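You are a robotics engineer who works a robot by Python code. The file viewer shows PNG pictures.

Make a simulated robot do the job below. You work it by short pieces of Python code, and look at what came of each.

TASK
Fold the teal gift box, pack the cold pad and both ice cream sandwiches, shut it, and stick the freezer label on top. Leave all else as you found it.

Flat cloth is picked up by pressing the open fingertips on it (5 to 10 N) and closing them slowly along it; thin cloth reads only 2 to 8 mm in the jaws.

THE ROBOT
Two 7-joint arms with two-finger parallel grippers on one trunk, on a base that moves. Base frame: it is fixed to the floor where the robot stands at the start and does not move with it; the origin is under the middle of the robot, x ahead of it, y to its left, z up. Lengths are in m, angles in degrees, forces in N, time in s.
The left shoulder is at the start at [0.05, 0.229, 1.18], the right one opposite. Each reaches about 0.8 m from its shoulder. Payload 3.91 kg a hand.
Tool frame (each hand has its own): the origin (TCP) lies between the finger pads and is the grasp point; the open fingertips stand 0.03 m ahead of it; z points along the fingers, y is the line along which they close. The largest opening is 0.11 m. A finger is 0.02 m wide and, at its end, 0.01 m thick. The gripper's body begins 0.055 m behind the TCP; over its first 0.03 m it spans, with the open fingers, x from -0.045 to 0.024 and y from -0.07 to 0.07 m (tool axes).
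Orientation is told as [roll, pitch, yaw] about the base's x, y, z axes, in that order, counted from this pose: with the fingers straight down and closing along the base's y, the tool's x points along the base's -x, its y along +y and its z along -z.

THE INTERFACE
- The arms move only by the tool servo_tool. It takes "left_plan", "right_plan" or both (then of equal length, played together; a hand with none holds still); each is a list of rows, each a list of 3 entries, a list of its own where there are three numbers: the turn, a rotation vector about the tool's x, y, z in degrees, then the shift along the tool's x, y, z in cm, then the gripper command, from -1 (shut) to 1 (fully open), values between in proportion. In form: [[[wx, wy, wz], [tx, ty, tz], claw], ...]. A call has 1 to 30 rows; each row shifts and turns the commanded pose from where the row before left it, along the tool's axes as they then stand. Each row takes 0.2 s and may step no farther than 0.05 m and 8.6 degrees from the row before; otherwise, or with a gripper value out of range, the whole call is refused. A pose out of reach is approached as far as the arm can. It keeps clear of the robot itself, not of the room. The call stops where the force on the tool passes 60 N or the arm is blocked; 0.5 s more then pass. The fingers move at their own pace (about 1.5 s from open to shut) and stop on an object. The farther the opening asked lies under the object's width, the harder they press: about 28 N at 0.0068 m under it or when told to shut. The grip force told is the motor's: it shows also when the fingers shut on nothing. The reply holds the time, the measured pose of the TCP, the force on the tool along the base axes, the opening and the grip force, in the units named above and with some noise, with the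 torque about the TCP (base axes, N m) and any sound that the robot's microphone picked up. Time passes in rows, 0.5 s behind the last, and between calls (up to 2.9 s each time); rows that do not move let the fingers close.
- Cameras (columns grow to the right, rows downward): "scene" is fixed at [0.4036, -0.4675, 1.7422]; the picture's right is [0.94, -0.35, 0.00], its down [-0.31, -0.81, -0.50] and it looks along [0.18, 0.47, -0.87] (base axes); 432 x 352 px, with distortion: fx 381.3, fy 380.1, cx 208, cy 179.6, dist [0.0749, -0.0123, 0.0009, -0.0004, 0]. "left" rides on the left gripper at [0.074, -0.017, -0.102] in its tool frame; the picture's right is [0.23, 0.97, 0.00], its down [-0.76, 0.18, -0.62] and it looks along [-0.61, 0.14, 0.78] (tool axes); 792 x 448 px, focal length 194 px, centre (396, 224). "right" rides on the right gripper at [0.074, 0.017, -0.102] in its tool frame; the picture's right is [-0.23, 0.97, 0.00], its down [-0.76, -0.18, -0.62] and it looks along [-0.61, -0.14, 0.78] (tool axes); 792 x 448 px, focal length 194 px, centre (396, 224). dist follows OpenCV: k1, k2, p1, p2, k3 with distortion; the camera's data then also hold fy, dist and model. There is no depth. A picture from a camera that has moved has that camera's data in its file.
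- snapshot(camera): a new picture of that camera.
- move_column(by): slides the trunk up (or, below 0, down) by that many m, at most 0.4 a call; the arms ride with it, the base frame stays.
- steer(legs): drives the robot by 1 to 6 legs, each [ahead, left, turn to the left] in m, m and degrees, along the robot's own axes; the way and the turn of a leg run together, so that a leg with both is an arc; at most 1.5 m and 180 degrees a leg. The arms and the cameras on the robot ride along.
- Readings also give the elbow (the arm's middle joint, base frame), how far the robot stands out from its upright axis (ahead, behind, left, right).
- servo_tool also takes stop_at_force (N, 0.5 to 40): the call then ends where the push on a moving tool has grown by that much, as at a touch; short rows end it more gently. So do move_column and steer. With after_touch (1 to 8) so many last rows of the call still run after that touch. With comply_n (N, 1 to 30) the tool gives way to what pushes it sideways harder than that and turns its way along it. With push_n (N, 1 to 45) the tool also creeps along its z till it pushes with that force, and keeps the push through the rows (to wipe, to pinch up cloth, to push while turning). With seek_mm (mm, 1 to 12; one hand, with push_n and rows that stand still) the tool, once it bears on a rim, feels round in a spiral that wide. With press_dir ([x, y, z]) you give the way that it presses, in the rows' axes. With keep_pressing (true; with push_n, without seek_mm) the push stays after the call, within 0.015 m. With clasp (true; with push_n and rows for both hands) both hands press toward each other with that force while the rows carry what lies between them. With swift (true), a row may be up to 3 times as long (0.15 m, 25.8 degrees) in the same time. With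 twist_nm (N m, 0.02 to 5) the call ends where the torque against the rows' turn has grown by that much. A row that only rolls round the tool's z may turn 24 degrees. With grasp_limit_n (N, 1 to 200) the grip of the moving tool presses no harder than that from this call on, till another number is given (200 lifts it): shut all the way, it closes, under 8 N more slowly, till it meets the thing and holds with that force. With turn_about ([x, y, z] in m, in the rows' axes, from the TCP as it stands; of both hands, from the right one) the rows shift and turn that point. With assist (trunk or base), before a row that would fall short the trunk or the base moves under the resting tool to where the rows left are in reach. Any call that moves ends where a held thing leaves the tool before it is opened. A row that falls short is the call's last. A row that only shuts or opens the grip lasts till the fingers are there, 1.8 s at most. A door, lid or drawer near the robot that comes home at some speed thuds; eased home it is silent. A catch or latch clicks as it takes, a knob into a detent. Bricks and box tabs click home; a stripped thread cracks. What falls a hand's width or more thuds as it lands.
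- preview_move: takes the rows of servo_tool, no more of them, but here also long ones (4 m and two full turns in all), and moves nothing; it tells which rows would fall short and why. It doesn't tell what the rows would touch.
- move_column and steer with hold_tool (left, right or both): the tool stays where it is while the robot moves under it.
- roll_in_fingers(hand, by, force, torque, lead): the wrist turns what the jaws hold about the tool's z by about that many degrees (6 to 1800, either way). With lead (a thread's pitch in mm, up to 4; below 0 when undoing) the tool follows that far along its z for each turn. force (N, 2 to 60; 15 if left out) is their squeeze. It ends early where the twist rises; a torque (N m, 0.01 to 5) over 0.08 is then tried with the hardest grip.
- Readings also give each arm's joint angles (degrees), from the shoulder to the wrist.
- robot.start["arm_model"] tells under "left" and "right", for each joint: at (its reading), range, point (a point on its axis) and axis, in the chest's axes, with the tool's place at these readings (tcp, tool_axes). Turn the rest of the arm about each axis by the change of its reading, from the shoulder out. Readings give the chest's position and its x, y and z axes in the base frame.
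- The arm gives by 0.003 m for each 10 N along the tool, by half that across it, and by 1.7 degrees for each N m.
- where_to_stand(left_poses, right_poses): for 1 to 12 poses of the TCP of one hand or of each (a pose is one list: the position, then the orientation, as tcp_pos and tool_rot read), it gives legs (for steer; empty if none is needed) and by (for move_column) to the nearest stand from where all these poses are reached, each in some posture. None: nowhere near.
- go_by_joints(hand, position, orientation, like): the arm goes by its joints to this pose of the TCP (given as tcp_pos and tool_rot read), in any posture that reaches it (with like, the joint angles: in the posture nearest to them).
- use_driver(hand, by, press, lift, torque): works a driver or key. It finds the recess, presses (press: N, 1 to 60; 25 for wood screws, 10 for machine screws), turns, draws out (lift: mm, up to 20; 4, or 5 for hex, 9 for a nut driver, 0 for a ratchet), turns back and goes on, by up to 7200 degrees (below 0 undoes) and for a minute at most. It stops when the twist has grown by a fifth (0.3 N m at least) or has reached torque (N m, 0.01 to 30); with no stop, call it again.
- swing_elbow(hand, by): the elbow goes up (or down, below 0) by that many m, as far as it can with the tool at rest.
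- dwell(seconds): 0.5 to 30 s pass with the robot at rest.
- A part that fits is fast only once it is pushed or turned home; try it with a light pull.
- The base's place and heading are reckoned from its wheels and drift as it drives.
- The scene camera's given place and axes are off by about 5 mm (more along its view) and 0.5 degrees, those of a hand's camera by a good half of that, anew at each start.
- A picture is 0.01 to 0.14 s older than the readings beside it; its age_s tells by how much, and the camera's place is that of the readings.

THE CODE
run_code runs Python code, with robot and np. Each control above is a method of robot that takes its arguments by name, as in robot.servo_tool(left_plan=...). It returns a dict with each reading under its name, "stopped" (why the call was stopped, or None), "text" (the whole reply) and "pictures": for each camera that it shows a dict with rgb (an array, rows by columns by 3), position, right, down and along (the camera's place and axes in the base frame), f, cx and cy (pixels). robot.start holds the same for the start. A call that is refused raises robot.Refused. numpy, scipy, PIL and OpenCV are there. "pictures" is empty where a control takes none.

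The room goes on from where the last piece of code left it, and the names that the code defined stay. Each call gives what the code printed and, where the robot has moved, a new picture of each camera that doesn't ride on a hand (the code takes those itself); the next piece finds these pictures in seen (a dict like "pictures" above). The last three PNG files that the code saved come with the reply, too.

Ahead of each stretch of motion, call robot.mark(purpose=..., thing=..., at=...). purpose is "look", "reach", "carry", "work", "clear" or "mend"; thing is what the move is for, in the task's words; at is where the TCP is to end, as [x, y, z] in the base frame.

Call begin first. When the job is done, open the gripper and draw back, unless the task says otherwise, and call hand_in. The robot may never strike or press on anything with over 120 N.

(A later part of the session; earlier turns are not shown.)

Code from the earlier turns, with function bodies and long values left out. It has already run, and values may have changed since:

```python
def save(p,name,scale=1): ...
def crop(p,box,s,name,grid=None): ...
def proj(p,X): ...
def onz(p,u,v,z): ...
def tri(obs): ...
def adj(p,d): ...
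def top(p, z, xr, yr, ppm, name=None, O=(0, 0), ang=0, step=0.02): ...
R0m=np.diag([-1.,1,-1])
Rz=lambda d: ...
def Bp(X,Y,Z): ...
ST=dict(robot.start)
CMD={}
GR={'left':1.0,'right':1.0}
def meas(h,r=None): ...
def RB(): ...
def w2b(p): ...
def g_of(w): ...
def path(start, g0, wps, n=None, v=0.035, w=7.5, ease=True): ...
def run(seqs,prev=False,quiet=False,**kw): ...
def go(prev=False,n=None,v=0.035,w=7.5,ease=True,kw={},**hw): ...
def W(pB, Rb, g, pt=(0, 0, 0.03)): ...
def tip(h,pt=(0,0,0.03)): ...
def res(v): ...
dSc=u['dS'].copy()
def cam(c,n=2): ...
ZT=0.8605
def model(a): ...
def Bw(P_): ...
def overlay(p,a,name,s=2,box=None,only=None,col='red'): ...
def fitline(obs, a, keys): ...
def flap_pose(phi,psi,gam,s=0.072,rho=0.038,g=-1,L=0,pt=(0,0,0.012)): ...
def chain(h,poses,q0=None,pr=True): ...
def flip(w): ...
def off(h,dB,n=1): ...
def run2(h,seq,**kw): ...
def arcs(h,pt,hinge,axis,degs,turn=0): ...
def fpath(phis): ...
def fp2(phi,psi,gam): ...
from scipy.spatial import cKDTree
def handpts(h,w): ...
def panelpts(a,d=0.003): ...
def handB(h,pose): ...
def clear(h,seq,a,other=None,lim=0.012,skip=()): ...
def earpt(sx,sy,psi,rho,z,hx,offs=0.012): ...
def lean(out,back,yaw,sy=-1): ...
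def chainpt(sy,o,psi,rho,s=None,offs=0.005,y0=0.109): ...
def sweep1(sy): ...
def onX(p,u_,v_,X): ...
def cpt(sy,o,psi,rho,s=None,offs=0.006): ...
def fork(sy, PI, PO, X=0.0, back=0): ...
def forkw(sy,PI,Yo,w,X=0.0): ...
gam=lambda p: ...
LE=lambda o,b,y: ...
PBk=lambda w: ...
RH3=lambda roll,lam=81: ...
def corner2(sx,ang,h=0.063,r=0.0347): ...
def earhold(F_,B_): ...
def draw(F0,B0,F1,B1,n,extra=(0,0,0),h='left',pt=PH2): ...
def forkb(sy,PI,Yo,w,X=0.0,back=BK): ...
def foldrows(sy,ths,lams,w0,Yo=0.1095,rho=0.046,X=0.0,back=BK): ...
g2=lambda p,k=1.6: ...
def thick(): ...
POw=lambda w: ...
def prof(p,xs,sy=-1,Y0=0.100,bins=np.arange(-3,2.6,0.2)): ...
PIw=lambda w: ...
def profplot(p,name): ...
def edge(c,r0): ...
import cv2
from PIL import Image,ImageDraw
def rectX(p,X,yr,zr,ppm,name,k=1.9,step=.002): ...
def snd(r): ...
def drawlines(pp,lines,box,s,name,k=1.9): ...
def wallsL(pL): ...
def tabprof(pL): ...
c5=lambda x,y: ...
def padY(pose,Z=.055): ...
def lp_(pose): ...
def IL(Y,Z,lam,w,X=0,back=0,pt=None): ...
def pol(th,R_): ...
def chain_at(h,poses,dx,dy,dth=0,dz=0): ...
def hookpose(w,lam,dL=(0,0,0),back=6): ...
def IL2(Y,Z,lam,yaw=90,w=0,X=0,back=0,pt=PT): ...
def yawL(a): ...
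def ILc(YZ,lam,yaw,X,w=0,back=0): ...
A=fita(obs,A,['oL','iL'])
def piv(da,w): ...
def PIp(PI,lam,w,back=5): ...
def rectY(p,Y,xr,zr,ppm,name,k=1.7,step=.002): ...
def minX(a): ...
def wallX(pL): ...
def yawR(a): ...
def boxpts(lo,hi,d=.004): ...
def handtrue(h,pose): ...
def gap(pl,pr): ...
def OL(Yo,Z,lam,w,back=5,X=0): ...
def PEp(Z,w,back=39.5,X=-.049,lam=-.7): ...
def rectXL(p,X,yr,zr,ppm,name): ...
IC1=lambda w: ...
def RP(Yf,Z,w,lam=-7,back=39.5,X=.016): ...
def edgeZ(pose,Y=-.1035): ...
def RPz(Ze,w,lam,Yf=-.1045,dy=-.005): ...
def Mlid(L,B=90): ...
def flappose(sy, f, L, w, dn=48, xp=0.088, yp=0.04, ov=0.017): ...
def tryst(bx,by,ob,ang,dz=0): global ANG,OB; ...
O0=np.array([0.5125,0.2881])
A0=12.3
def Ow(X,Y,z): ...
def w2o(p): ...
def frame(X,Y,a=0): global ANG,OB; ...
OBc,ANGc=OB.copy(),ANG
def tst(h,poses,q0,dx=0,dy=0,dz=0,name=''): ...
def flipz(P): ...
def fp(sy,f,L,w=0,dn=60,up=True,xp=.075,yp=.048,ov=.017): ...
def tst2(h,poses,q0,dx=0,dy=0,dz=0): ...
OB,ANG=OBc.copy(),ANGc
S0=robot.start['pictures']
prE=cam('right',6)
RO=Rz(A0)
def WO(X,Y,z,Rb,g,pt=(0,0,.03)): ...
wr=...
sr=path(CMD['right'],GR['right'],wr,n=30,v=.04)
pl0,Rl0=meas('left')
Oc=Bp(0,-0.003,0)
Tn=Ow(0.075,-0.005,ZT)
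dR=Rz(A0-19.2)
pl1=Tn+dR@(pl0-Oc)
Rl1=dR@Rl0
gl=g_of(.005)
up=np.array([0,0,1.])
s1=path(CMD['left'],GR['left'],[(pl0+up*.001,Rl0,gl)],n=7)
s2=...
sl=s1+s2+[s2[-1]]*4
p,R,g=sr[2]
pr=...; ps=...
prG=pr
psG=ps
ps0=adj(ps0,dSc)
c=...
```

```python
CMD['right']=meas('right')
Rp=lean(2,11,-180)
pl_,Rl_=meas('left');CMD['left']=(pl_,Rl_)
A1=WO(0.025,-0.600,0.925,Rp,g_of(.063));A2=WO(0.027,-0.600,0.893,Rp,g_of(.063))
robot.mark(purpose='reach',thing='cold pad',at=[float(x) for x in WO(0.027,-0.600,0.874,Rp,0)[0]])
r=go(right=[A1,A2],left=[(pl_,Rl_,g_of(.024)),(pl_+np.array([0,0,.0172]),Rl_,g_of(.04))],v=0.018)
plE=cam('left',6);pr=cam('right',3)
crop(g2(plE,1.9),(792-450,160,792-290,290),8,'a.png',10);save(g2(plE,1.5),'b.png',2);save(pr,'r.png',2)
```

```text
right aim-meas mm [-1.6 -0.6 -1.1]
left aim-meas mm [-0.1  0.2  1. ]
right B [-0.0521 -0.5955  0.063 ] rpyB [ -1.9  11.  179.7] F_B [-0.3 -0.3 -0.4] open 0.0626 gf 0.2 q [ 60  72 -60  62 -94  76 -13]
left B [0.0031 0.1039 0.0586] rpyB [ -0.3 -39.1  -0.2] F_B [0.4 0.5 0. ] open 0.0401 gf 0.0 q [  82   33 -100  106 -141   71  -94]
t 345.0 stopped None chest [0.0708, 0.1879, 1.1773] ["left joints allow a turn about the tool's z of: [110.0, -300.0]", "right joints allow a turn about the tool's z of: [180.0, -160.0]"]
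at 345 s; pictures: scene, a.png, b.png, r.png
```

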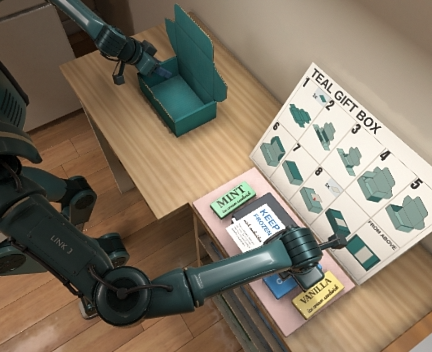

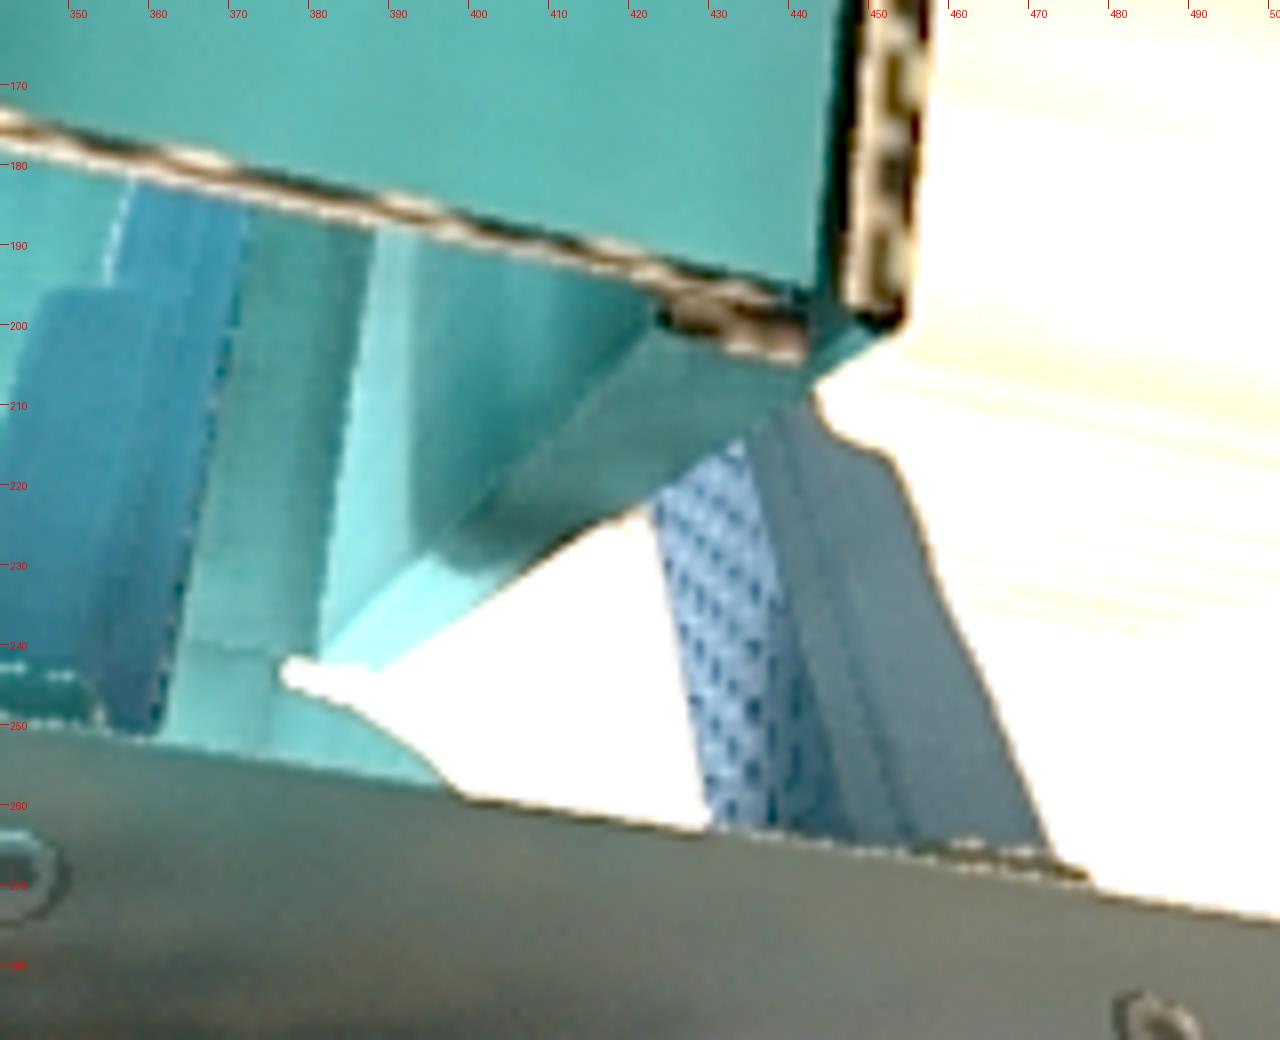

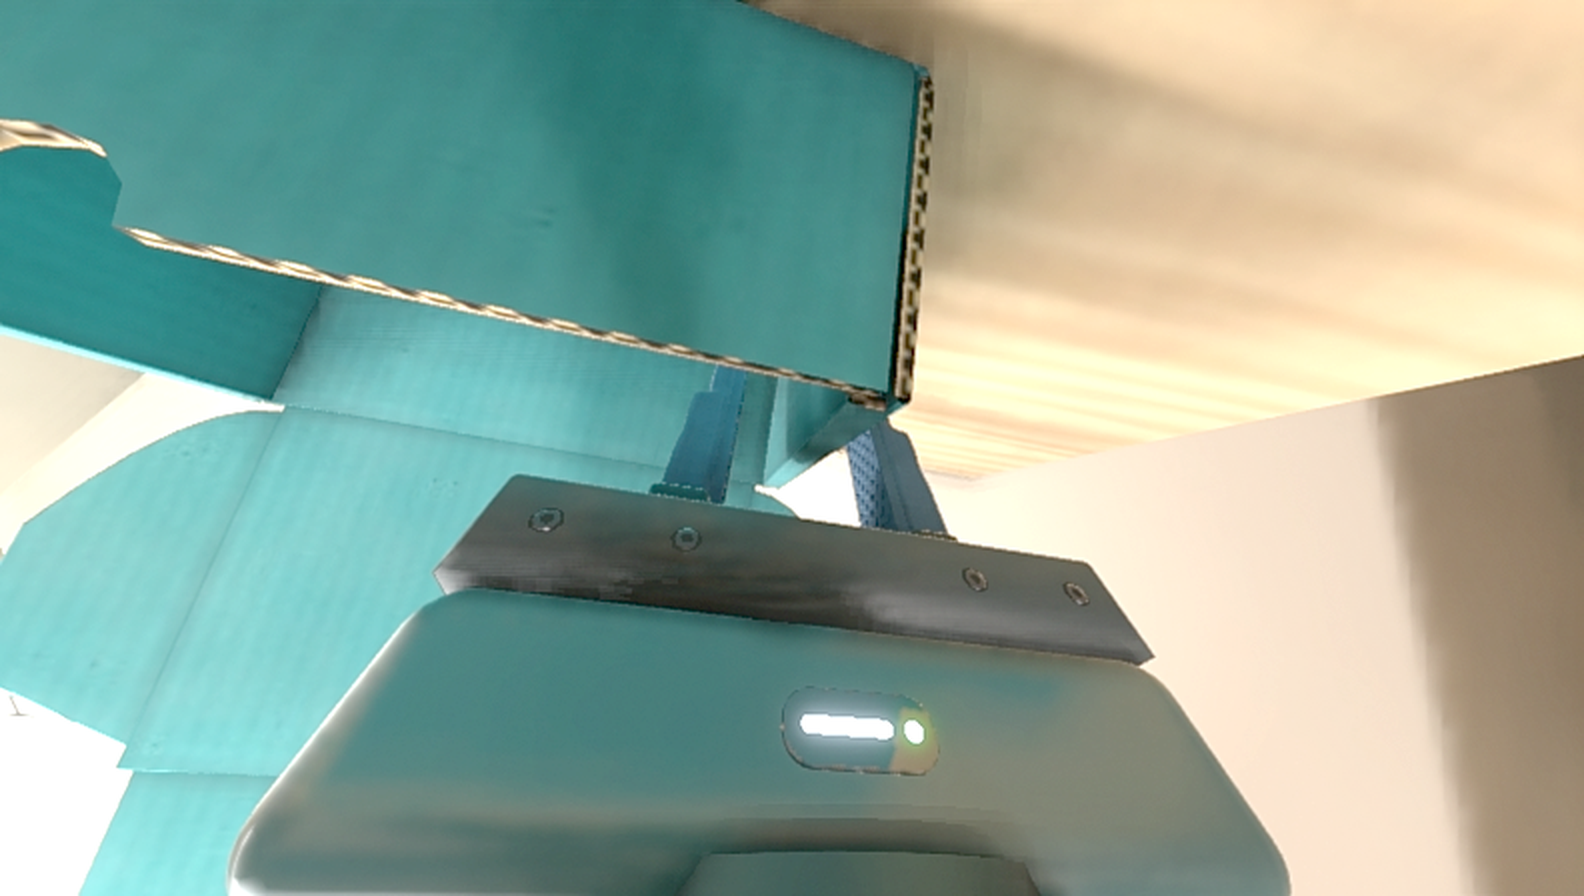

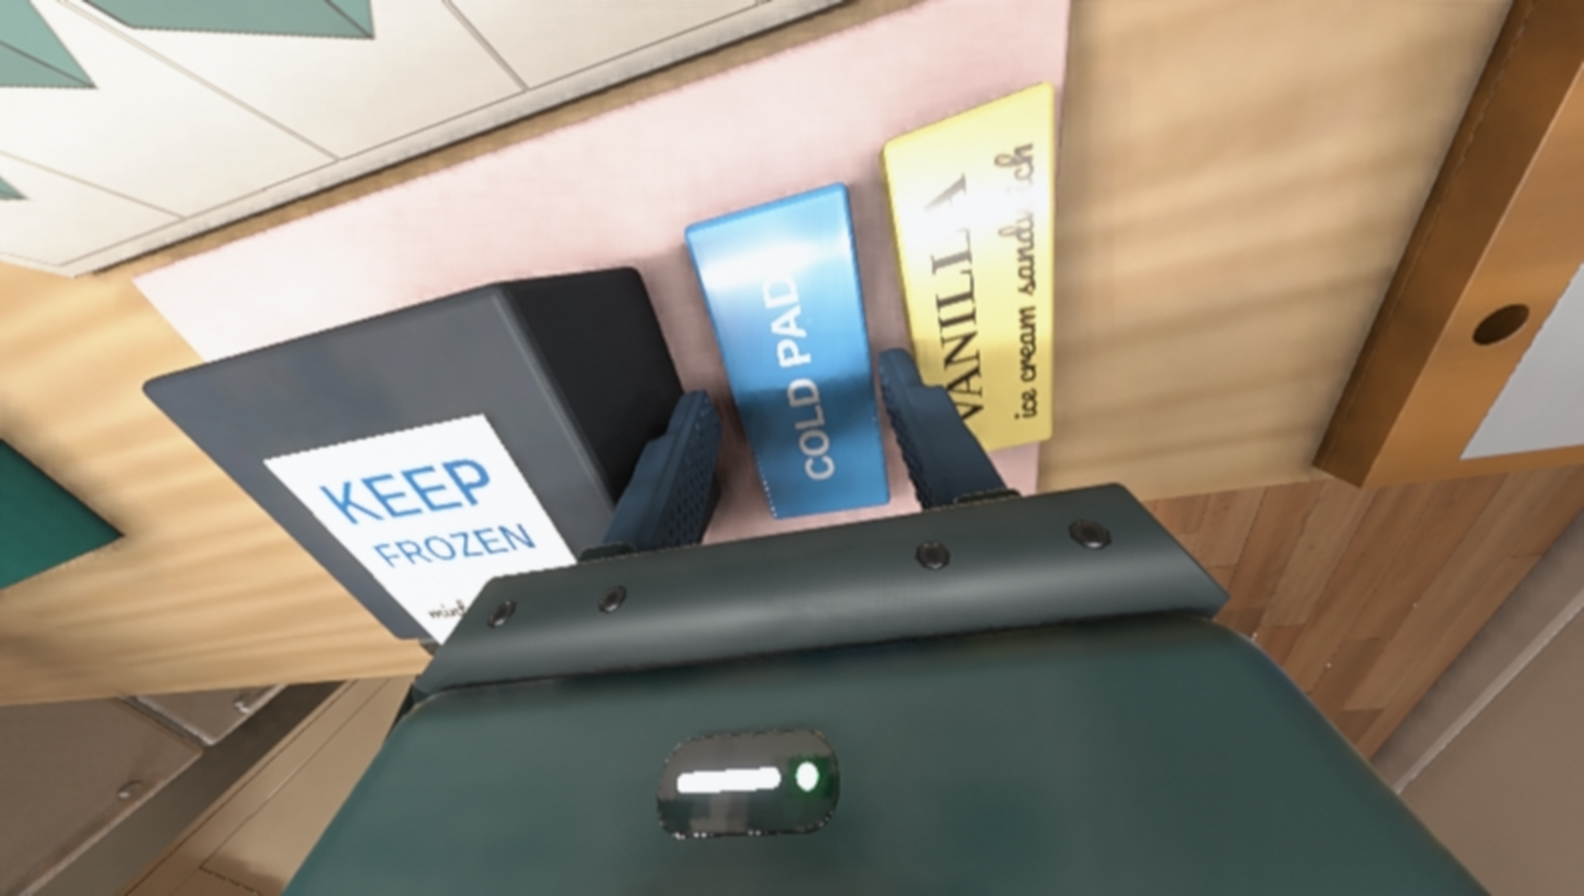

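```python
def rectP(p,X,Y0,sy,ob,ang,ppm=40000,yr=(-.03,.008),zr=(.06,.076)):
    ys=np.arange(yr[0],yr[1],1/ppm);zs=np.arange(zr[1],zr[0],-1/ppm);Yg,Zg=np.meshgrid(ys,zs)
    P=np.stack([np.full_like(Yg,X),Y0+sy*Yg,Zg],-1).reshape(-1,3)@Rz(ang).T+np.r_[ob,ZT]
    uv=(proj(p,P)-.5).reshape(*Yg.shape,2).astype(np.float32)
    return cv2.remap(g2(p,1.7)['rgb'],uv[...,0],uv[...,1],cv2.INTER_CUBIC)
a=rectP(prE,-.063,-.1095,-1,OBc,ANGc,ppm=30000);b=rectP(plE,-.063,.104,1,OB,ANG,ppm=30000)
im=Image.fromarray(np.vstack([a,b]));d=ImageDraw.Draw(im)
for k in range(0,im.height,60): d.line([(0,k),(12,k)],fill='red');d.line([(im.width-12,k),(im.width,k)],fill='red')
im.save('a.png')
pr2=pr
top(pr2,0.882,(-0.05,0.12),(-0.70,-0.54),6000,'b.png',O=O0,ang=A0,step=0.01)
for k,(u0,v0,u1,v1) in dict(padFL=(729,226,685,229),padFR=(836,196,846,184),padNR=(869,429,888,501),padNL=(785,445,775,518),vanFL=(860,169,884,145),vanFR=(959,135,1052,83),vanNR=(982,372,1050,438),dispFR=(636,245,497,284),dispFRb=(690,254,636,267),labFR=(613,327,484,414),labFL=(457,364,264,462),matFL=(311,263,132,281)).items():
    X,e=tri([(prG,u0/2,v0/2),(pr2,u1/2,v1/2)]);print(k,w2o(X).round(4),e)
p,R=meas('right');print([w2o(p+R@[0,s*.0313,.03]).round(4) for s in(1,-1)])
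```

```text
padFL [ 0.0905 -0.5712  0.8733] [0.0, 0.0]
padFR [ 0.0893 -0.6286  0.8849] [0.0005, 0.0005]
padNR [-0.038  -0.6277  0.8781] [0.0006, 0.0006]
padNL [-0.0382 -0.5726  0.8788] [0.0004, 0.0004]
vanFL [ 0.0887 -0.6342  0.937 ] [0.0003, 0.0003]
vanFR [ 0.0977 -0.6832  0.8944] [0.0005, 0.0005]
vanNR [-0.0126 -0.6934  0.8862] [0.0, 0.0]
dispFR [ 0.0838 -0.5452  0.9405] [0.0002, 0.0002]
dispFRb [ 0.0836 -0.543   0.8624] [0.0, 0.0]
labFR [ 0.0565 -0.525   0.9436] [0.0007, 0.0007]
labFL [ 0.0569 -0.4501  0.9457] [0.0007, 0.0007]
matFL [ 0.1294 -0.3189  0.8684] [0.0002, 0.0002]
[array([ 0.0287, -0.6308,  0.893 ]), array([ 0.0286, -0.5682,  0.8951])]
at 345 s; pictures: a.png, b.png
```

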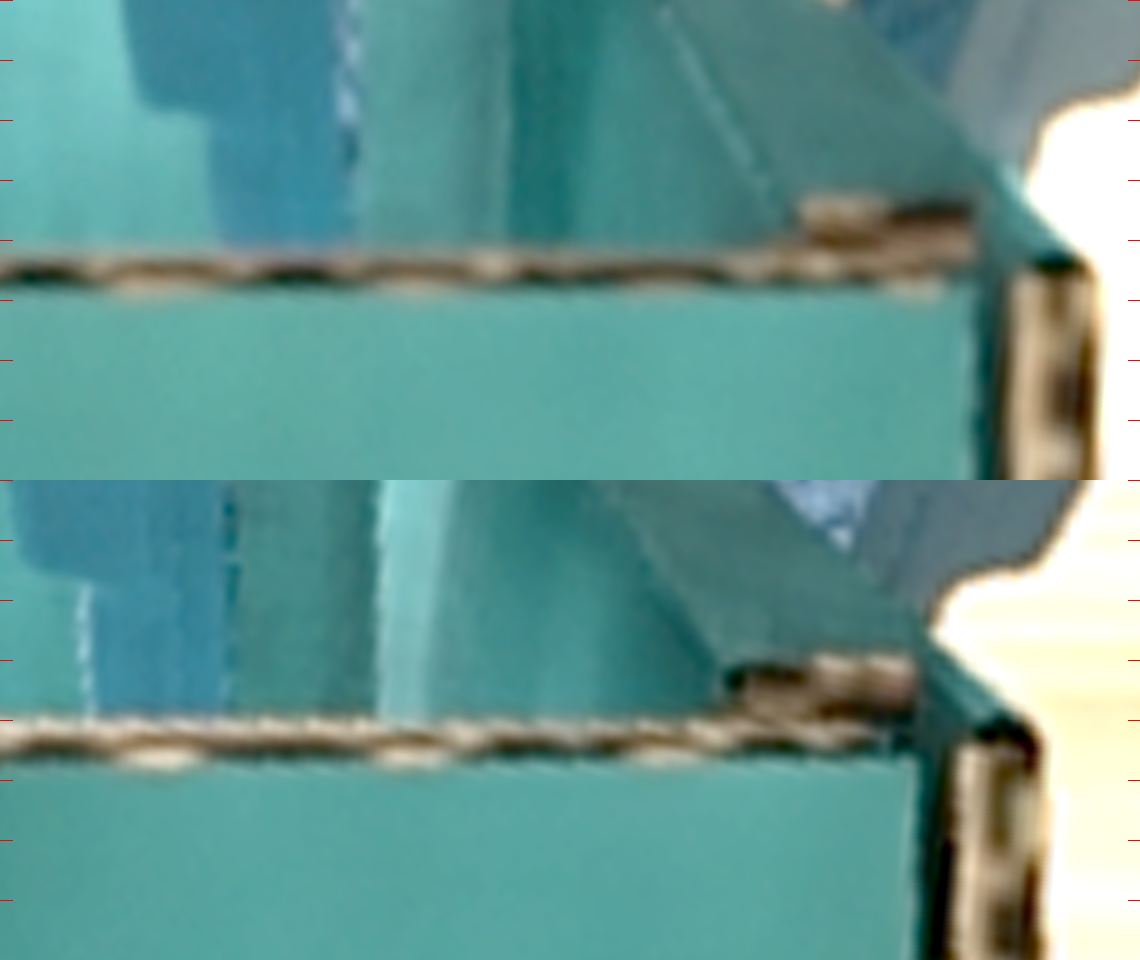

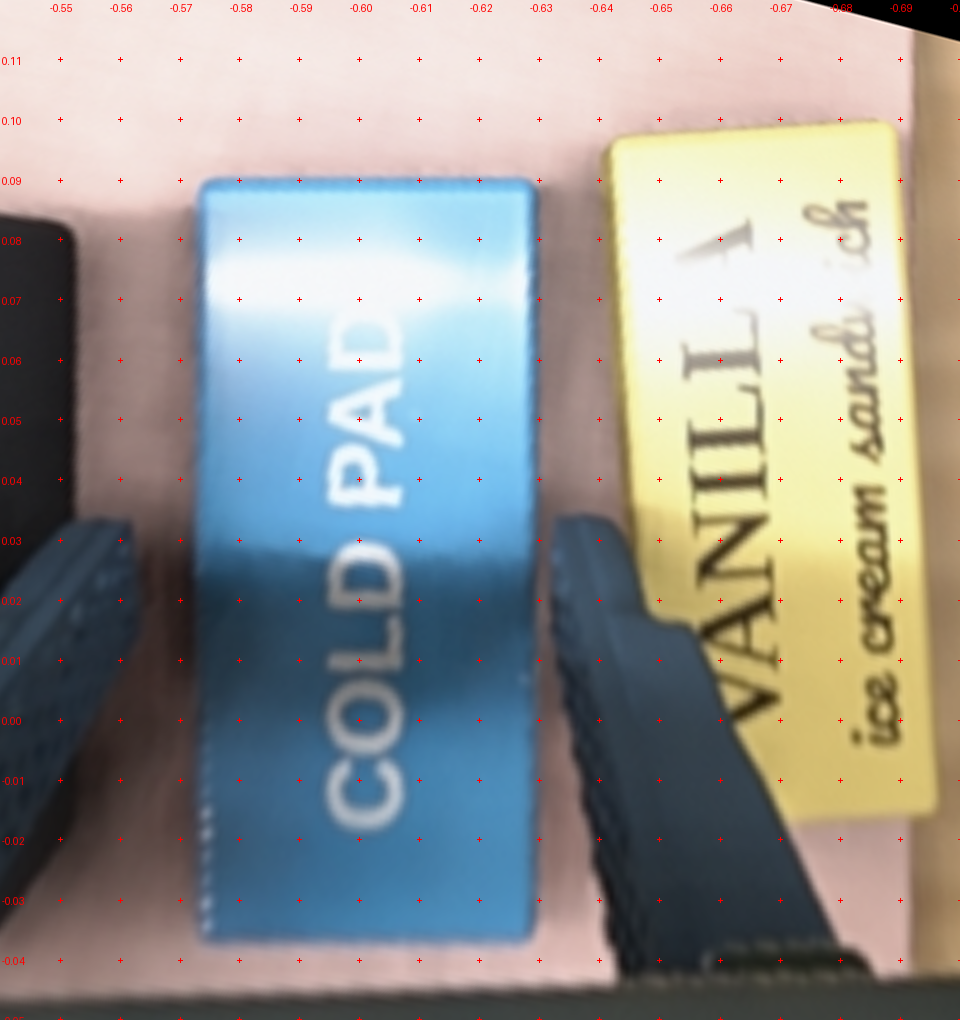

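```python
A3=WO(0.0265,-0.6012,0.8705,Rp,g_of(.063))
robot.mark(purpose='reach',thing='cold pad',at=[float(x) for x in A3[0]])
r=run({'right':path(CMD['right'],GR['right'],[A3],n=5,ease=False)},stop_at_force=4)
print('tip',w2o(meas('right')[0]+meas('right')[1]@[0,0,.03]).round(4))
def tuckpose(T,L,w,side=1,sy=1,s=.045,yt=.070):
    M=model(dict(B=90,L=L,T=T))['_T'];ex=M[:3,0];z=np.array([0,-sy,0.]);x=side*ex;y=np.cross(z,x)
    R=RB()@np.c_[x,y,z];return (Bw(M[:3,3]+s*ex+[0,sy*yt,0])[0]-R@[0,0,.03],R,g_of(w))
for side in(1,-1):
    for q7 in(-100,100):
        print('side',side);q=np.array(ST['left_joint angles']);q[6]=q7
        tst('left',[tuckpose(T,0,0,side) for T in(0,50,100,148)],q)
```

```text
right aim-meas mm [-0.3 -0.5 -4.2]
right B [-0.0539 -0.5967  0.0436] rpyB [ -1.8  11.  179.7] F_B [-1.1 -0.4  1.3] open 0.0626 gf 0.1 q [ 61  72 -65  61 -92  73 -14]
t 346.7 stopped stopped in row 5 (right hand): the force on the tool changed by as much as was asked; the commanded pose now lies on the row's line, as far along as the tool got chest [0.072, 0.187, 1.1763] ["right joints allow a turn about the tool's z of: [180.0, -150.0]", "stopped in row 5 (right hand): the force on the tool changed by as much as was asked; the commanded pose now lies on the row's line, as far along as the tool got"]
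tip [ 0.0268 -0.6008  0.8747]
side 1
    left [ 68  31 -58  59 -28  70 -84] err 0.000 marg 45(j6) elb [-0.15  0.37  1.08] wr [0.14 0.28 1.1 ]
    left [  53   30  -38   71  -46   71 -124] err 0.000 marg 44(j6) elb [-0.17  0.37  1.02] wr [0.11 0.28 1.09]
    left [  41   16  -11   72  -72   85 -170] err 0.000 marg 2(j7) elb [-0.19  0.3   0.96] wr [0.1  0.28 1.05]
    left [  43    5    4   61  -87   96 -171] err 0.274 marg 1(j7) elb [-0.18  0.25  0.96] wr [0.12 0.28 1.02]
side 1
    left [ 100   30 -128   59 -146  -71   66] err 0.000 marg 17(j5) elb [-0.13  0.37  1.21] wr [0.14 0.28 1.1 ]
    left [ 101   36 -128   71 -147  -66   11] err 0.000 marg 16(j5) elb [-0.14  0.39  1.21] wr [0.11 0.28 1.09]
    left [  97   36 -128   71 -147  -65  -43] err 0.000 marg 16(j5) elb [-0.14  0.39  1.19] wr [0.1  0.28 1.05]
    left [  91   31 -127   61 -147  -70  -91] err 0.000 marg 17(j5) elb [-0.13  0.37  1.17] wr [0.12 0.28 1.02]
side -1
    left [  99   30 -126   58 -148  -71 -113] err 0.000 marg 16(j5) elb [-0.13  0.37  1.21] wr [0.14 0.28 1.1 ]
    left [  95   39 -117   71 -157  -63 -163] err 0.000 marg 7(j5) elb [-0.15  0.4   1.19] wr [0.11 0.28 1.09]
    left [  76   39  -90   64 -163  -69 -171] err 0.230 marg 1(j5) elb [-0.16  0.4   1.12] wr [0.12 0.29 1.05]
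    left [  75   23  -90   34 -163  -94 -171] err 0.452 marg 1(j5) elb [-0.12  0.33  1.1 ] wr [0.17 0.29 1.03]
side -1
    left [ 70  32 -63  58 -24  69  94] err 0.000 marg 46(j6) elb [-0.14  0.38  1.09] wr [0.14 0.28 1.1 ]
    left [ 61  37 -55  71 -30  65  48] err 0.000 marg 50(j6) elb [-0.17  0.4   1.06] wr [0.11 0.28 1.09]
    left [ 54  35 -49  72 -36  66  -4] err 0.000 marg 48(j6) elb [-0.18  0.39  1.03] wr [0.1  0.28 1.05]
    left [ 53  30 -47  61 -39  72 -56] err 0.000 marg 43(j6) elb [-0.17  0.36  1.02] wr [0.12 0.28 1.02]
at 347 s; pictures: scene
```

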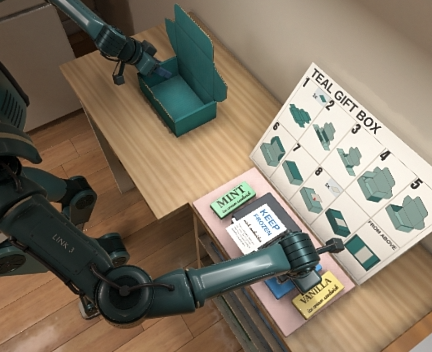

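```python
print(ST['right_torque'])
robot.mark(purpose='reach',thing='cold pad',at=[float(x) for x in CMD['right'][0]])
r=run({'right':[(CMD['right'][0],CMD['right'][1],g_of(.052))]})
pr=cam('right',3);save(pr,'r.png',2)
# box frame from the left camera and the scene camera
ps=cam('scene',4);A0_=dict(A,sR=90,iR=90,B=90)
overlay(g2(plE,1.5),A0_,'a.png',s=2,only=('F','B','L','T','fR','fL','oL','iR'));overlay(ps,A0_,'b.png',s=7,box=(120,0,250,150),only=('F','B','L','T','fR','fL','oR'))
```

```text
[-0.03, -0.02, -0.02]
right aim-meas mm [-1.   0.7  0.8]
right B [-0.0529 -0.5974  0.0428] rpyB [ -1.8  11.  179.7] F_B [0.1 0.5 0. ] open 0.0574 gf 22.2 q [ 61  72 -65  61 -92  73 -14]
t 347.5 stopped None chest [0.072, 0.187, 1.1764] ["right joints allow a turn about the tool's z of: [180.0, -150.0]"]
at 348 s; pictures: scene, r.png, a.png, b.png
```

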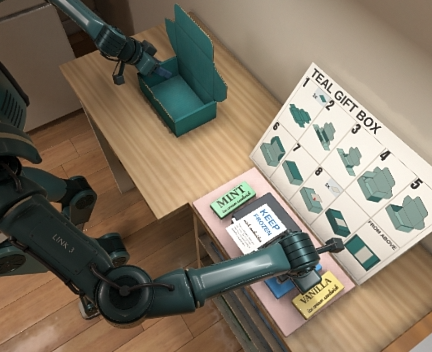

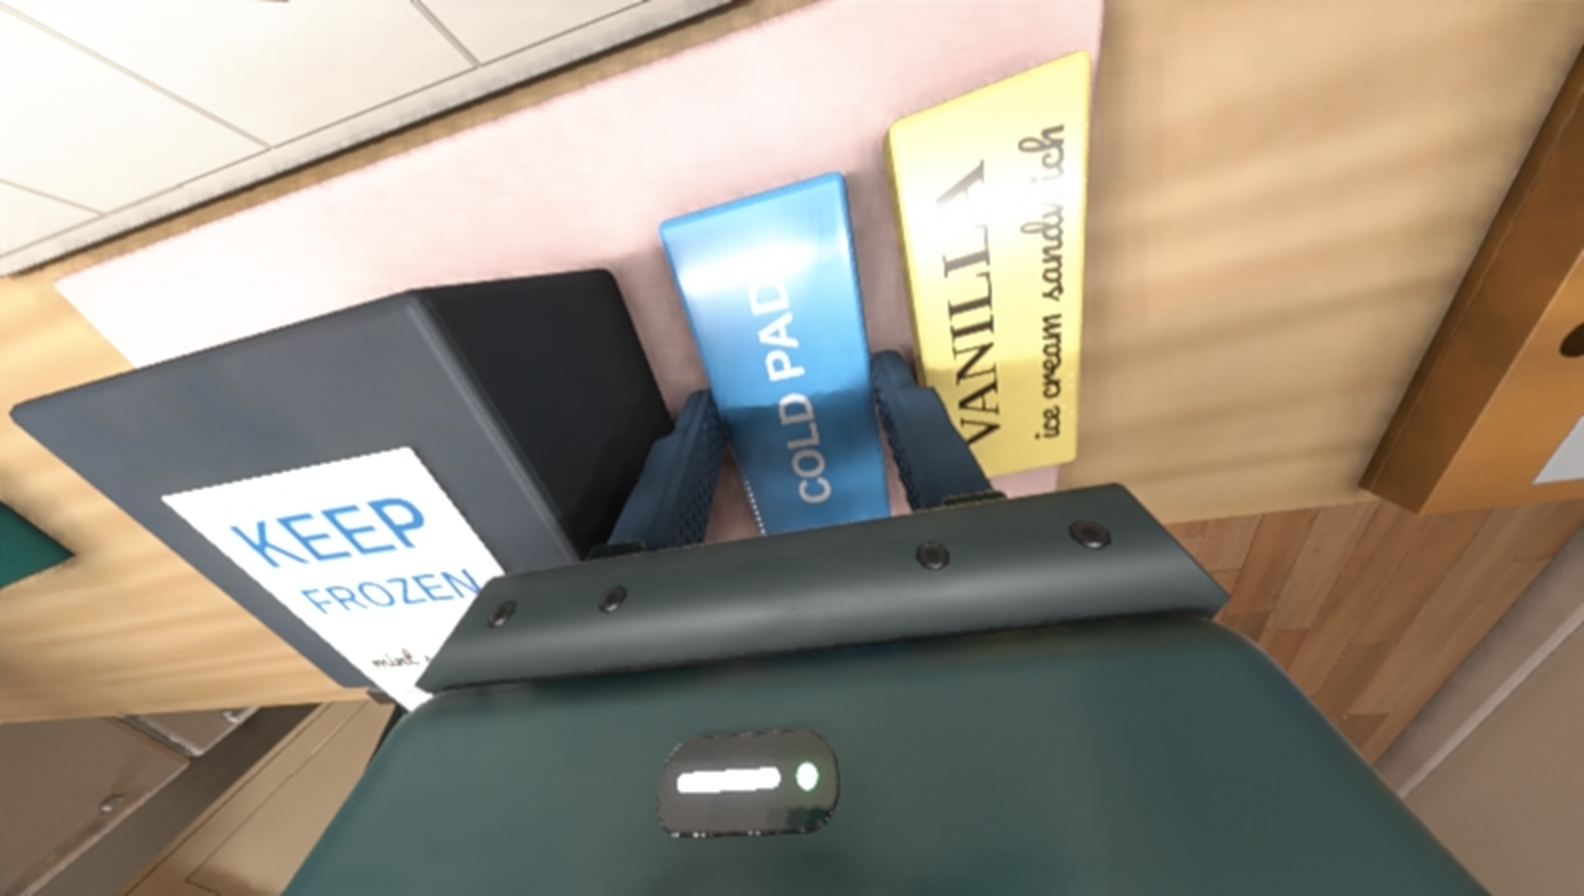

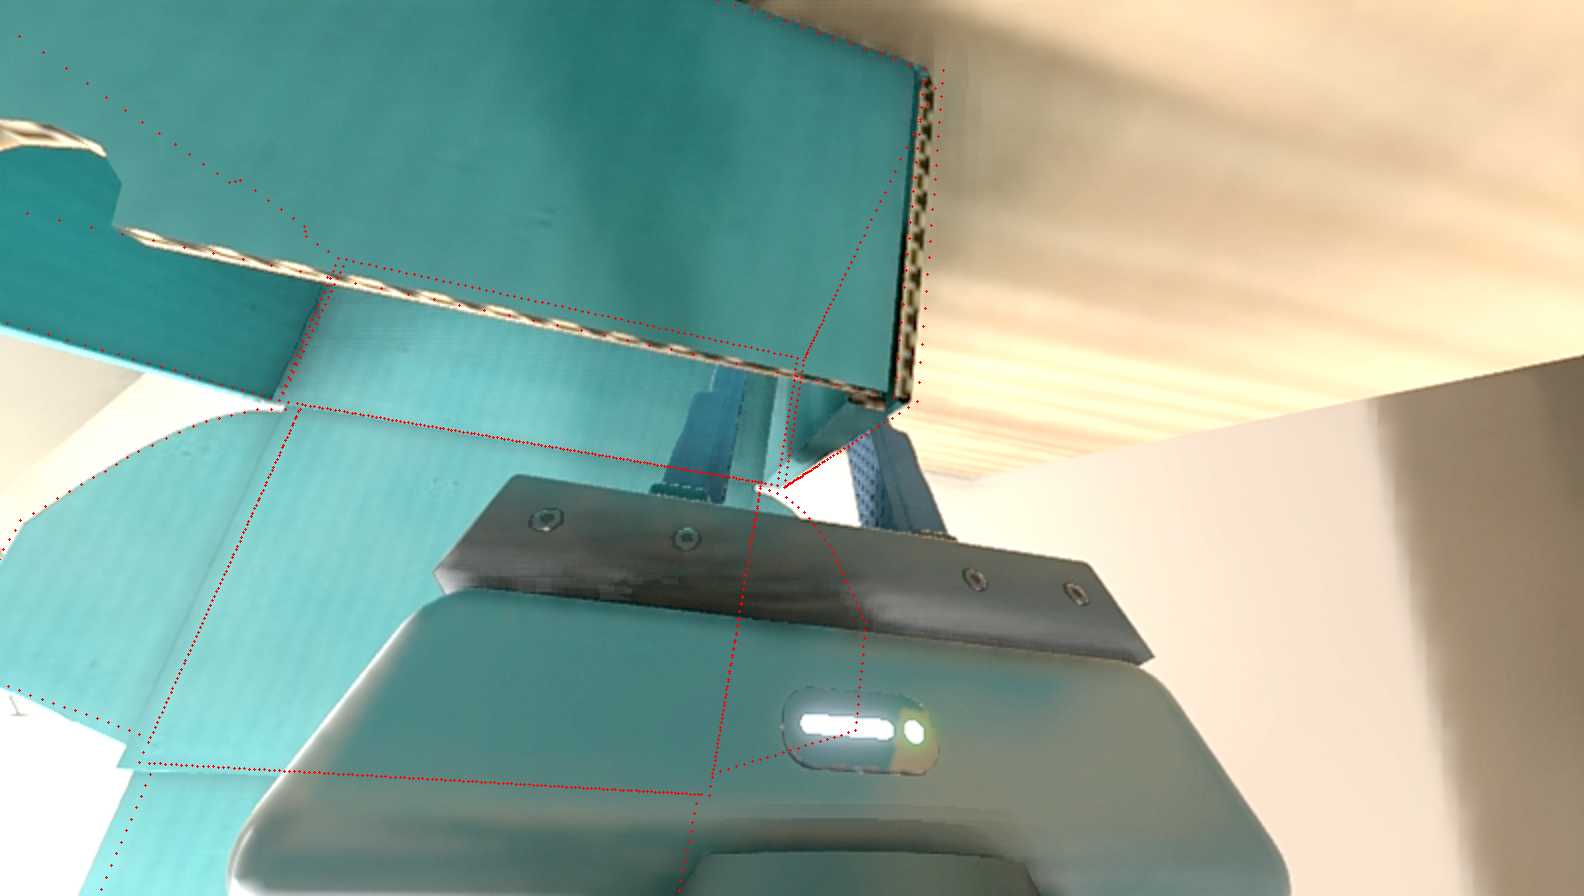

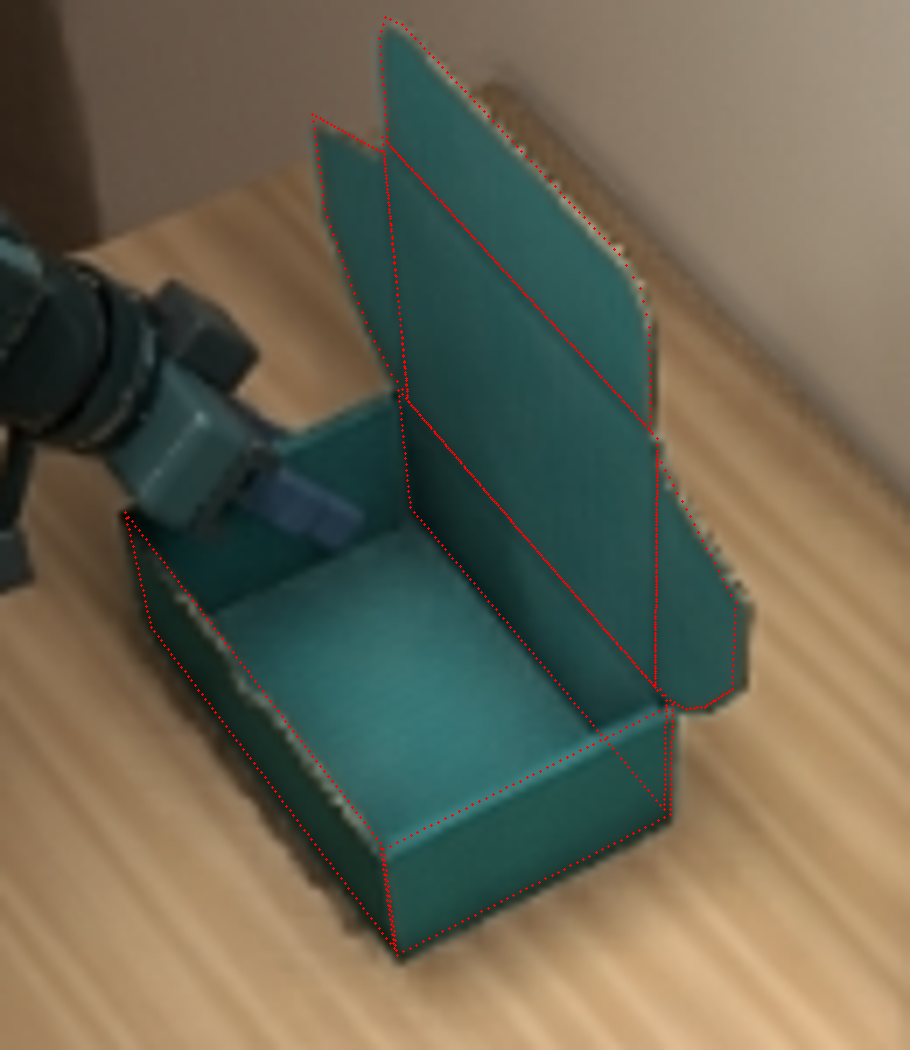

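```python
OB=Bp(0,-0.0025,0)[:2]
Rq=Rz(90)@Rp;gp=GR['right']
wr=[WO(0.027,-0.601,0.925,Rp,gp),WO(0.024,-0.585,0.978,Rz(5)@Rp,gp),WO(0.015,-0.33,0.995,Rz(55)@Rp,gp),W((-0.018,-0.09,0.122),Rq,gp),W((-0.003,-0.003,0.095),Rq,gp),W((-0.002,0,0.02),Rq,gp)]
sr=path(CMD['right'],gp,wr,n=28,v=.035)
TP=tuckpose(0,0,.035,-1,yt=.125)
wl=[W((0.005,0.108,0.10),lean(0,30,5,1),g_of(.04)),W((-0.02,0.17,0.17),lean(0,14,70,1),g_of(.04)),W((-0.01,0.20,0.215),lean(8,4,160,1),g_of(.038)),W((0.04,0.185,0.24),lean(42,0,245,1),g_of(.036)),TP]
SL=path(CMD['left'],GR['left'],wl,n=48,v=.02,w=7.5)
sl=path(CMD['left'],GR['left'],wl[:3],n=28,v=.02)
print(len(SL));q=tst('left',SL[::5]+[SL[-1]],ST['left_joint angles'])
for i in range(0,28,2): print(i,w2b(sl[i][0]).round(3),w2b(sr[i][0]+sr[i][1]@[0,0,.03]).round(3),gap(sl[i],sr[i]))
clear('right',sr[17:],A0_);clear('left',sl[:12:2],A0_)
run({'left':sl,'right':sr},prev=True);
```

```text
48
    left [  87   33 -105  107 -137   69  -91] err 0.000 marg 27(j5) elb [-0.13  0.38  1.16] wr [-0.04  0.1   1.08]
    left [  98   33 -101  107 -113   76  -86] err 0.000 marg 36(j4) elb [-0.14  0.38  1.21] wr [-0.03  0.1   1.17]
    left [104  39 -98 105 -98  82 -62] err 0.000 marg 33(j6) elb [-0.15  0.4   1.23] wr [-0.01  0.14  1.22]
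    left [107  41 -98  99 -87  85 -37] err 0.000 marg 30(j6) elb [-0.17  0.41  1.25] wr [0.01 0.17 1.26]
    left [109  41 -98  93 -79  88  -9] err 0.000 marg 27(j6) elb [-0.17  0.41  1.25] wr [0.03 0.19 1.28]
    left [109  42 -97  88 -74  88  21] err 0.000 marg 26(j6) elb [-0.17  0.42  1.25] wr [0.05 0.22 1.29]
    left [107  41 -96  77 -62  90  44] err 0.000 marg 24(j6) elb [-0.17  0.42  1.25] wr [0.09 0.26 1.29]
    left [102  41 -92  67 -53  88  69] err 0.000 marg 26(j6) elb [-0.16  0.41  1.23] wr [0.11 0.3  1.28]
    left [ 95  42 -85  61 -42  83  88] err 0.000 marg 32(j6) elb [-0.16  0.42  1.2 ] wr [0.13 0.34 1.24]
    left [ 78  39 -75  55 -19  77  89] err 0.000 marg 38(j6) elb [-0.15  0.4   1.13] wr [0.14 0.35 1.13]
    left [ 74  37 -72  55 -15  75  89] err 0.000 marg 40(j6) elb [-0.15  0.4   1.11] wr [0.14 0.34 1.1 ]
0 [0.002 0.107 0.067] [-0.048 -0.593  0.025] 0.595
2 [-0.005  0.107  0.103] [-0.048 -0.593  0.076] 0.5938
4 [-0.012  0.109  0.132] [-0.052 -0.571  0.12 ] 0.5709
6 [-0.018  0.118  0.152] [-0.057 -0.527  0.127] 0.5227
8 [-0.023  0.133  0.168] [-0.063 -0.463  0.131] 0.4583
10 [-0.026  0.15   0.182] [-0.065 -0.393  0.134] 0.4001
12 [-0.028  0.165  0.194] [-0.061 -0.328  0.134] 0.3328
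14 [-0.026  0.174  0.204] [-0.051 -0.271  0.134] 0.2787
16 [-0.025  0.181  0.213] [-0.041 -0.213  0.132] 0.2324
18 [-0.023  0.188  0.222] [-0.03  -0.156  0.128] 0.1855
20 [-0.021  0.194  0.23 ] [-0.02  -0.1    0.123] 0.1482
22 [-0.019  0.198  0.236] [-0.008 -0.034  0.112] 0.112
24 [-0.016  0.202  0.241] [-0.003 -0.002  0.087] 0.0983
26 [-0.013  0.204  0.244] [-0.002 -0.     0.033] 0.1056
Traceback (most recent call last):
  File "code206", line 11, in <module>
    clear('right',sr[17:],A0_);clear('left',sl[:12:2],A0_)
    ~~~~~^^^^^^^^^^^^^^^^^^^^^
  File "code46", line 32, in clear
    hp=handB(h,pose);out=[]
  File "code46", line 28, in handB
    p,R,g=pose;pb=w2b(p);Rb=RB().T@R;return {k:x@Rb.T+pb for k,x in handpts(h,(g+1)*0.055).items()}
                                                                    ~~~~~~~^^^^^^^^^^^^^^^
  File "code46", line 10, in handpts
    o['fing']=np.vstack([np.vstack([boxpts((-.01,.01),(s*w/2,s*(w/2+.01)),(0.005,0.03),.003),boxpts((-.01,.01),(s*w/2,s*(w/2+.017)),(-.055,0.005),.004)]) for s in(1,-1)])
                                    ~~~~~~^^^^^^^^^^^^^^^^^^^^^^^^^^^^^^^^^^^^^^^^^^^^^^^^^^
TypeError: boxpts() takes from 2 to 3 positional arguments but 4 were given
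at 348 s; pictures: none, as the robot has not moved
```

```python
def handall(h,pose):
    p,R,g=pose;w=(g+1)*.055;s=1 if h=='right' else -1
    o={'body':np.vstack([boxpts((-.026,-.054,-.107),(.025,.054,-.056)),boxpts((-.045,-.025,-.107),(-.026,.025,-.056)),boxpts((-.045,-.045,-.25),(.045,.045,-.13))]),
       'cam':boxpts((.055,s*.017-.021,-.14),(.097,s*.017+.021,-.088))}
    for k in(1,-1):
        a,b=sorted((k*w/2,k*(w/2+.01)));c,d=sorted((k*w/2,k*(w/2+.018)));e,f=sorted((k*w/2,k*(w/2+.022)))
        o['f%+d'%k]=np.vstack([boxpts((-.01,a,.005),(.01,b,.03)),boxpts((-.011,c,-.045),(.011,d,.005)),boxpts((-.014,e,-.058),(.014,f,-.045))])
    return {k:((x@R.T+p)-np.r_[OB,ZT])@RB() for k,x in o.items()}
def clr(h,seq,a,lim=.012):
    for i,pose in enumerate(seq):
        pp=panelpts(a[i] if isinstance(a,list) else a);out=[]
        for k,x in handall(h,pose).items():
            T=cKDTree(x)
            for n,y in pp.items():
                dd=T.query(y,distance_upper_bound=.04)[0].min()
                if dd<lim: out.append('%s-%s %.0f'%(k,n,dd*1000))
            if x[:,2].min()<lim: out.append('%s-table %.0f'%(k,x[:,2].min()*1000))
        print(i,w2b(pose[0]+pose[1]@[0,0,.03]).round(3),out)
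clr('right',sr[18:],A0_);clr('left',sl[:12:2],A0_)
run({'left':sl,'right':sr},prev=True);
```

```text
0 [-0.03  -0.156  0.128] []
1 [-0.025 -0.128  0.126] []
2 [-0.02  -0.1    0.123] []
3 [-0.014 -0.069  0.119] []
4 [-0.008 -0.034  0.112] []
5 [-0.004 -0.008  0.102] ['body-T 11']
6 [-0.003 -0.002  0.087] ['body-L 11', 'body-T 10']
7 [-0.002 -0.001  0.059] ['body-L 10', 'body-T 10']
8 [-0.002 -0.     0.033] ['body-L 10']
9 [-0.002 -0.     0.02 ] ['body-L 9']
0 [0.02  0.106 0.043] []
1 [0.012 0.107 0.078] []
2 [0.003 0.109 0.105] []
3 [-0.005  0.119  0.125] []
4 [-0.012  0.134  0.141] []
5 [-0.017  0.151  0.154] []
every row is in reach
at 348 s; pictures: scene
```

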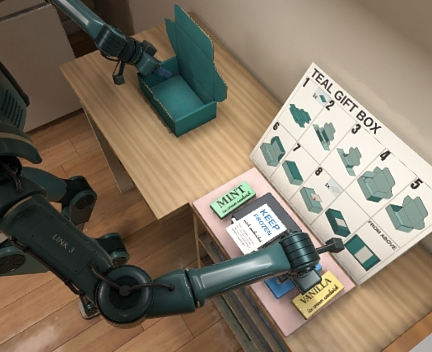

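```python
Pd=W((-0.002,0,0.005),Rq,gp)
robot.mark(purpose='carry',thing='cold pad',at=[float(x) for x in Pd[0]])
r=run({'left':sl,'right':sr})
if not r['stopped'] and r['right_opening']>0.05:
    r=run({'right':path(CMD['right'],gp,[Pd],n=4,ease=False)},stop_at_force=3)
    print('tip',tip('right'))
pr=cam('right',4);save(g2(pr,1.4),'r.png',2);pl=cam('left',3);save(g2(pl,1.3),'l.png',2)
```

```text
left aim-meas mm [ 0.5  1.5 -0.3]
right aim-meas mm [-0.7 -0.3  0.3]
left B [-0.0126  0.2027  0.2449] rpyB [  6.    6.9 160.5] F_B [-0.2 -0.2  0.1] open 0.039 gf 0.0 q [ 92  41 -72  89 -87 101  28]
right B [-0.0002 -0.0054  0.0491] rpyB [ -2.2  11.2 -90.7] F_B [ 0.   0.  -0.6] open 0.0574 gf 22.0 q [  72   13  -76   69 -102   85  -36]
t 354.2 stopped None chest [0.0712, 0.1881, 1.178] ["left joints allow a turn about the tool's z of: [200.0, -140.0]", "right joints allow a turn about the tool's z of: [210.0, -130.0]"]
right aim-meas mm [-1.9  0.2 -1.3]
right B [ 0.0009 -0.0059  0.0357] rpyB [ -2.2  11.2 -90.7] F_B [-0.3  0.3  0.4] open 0.0574 gf 21.9 q [  71   12  -76   68 -102   84  -36]
t 355.5 stopped None chest [0.0711, 0.1881, 1.178] ["right joints allow a turn about the tool's z of: [210.0, -130.0]"]
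tip [-0.0002 -0.      0.0063]
at 356 s; pictures: scene, r.png, l.png
```

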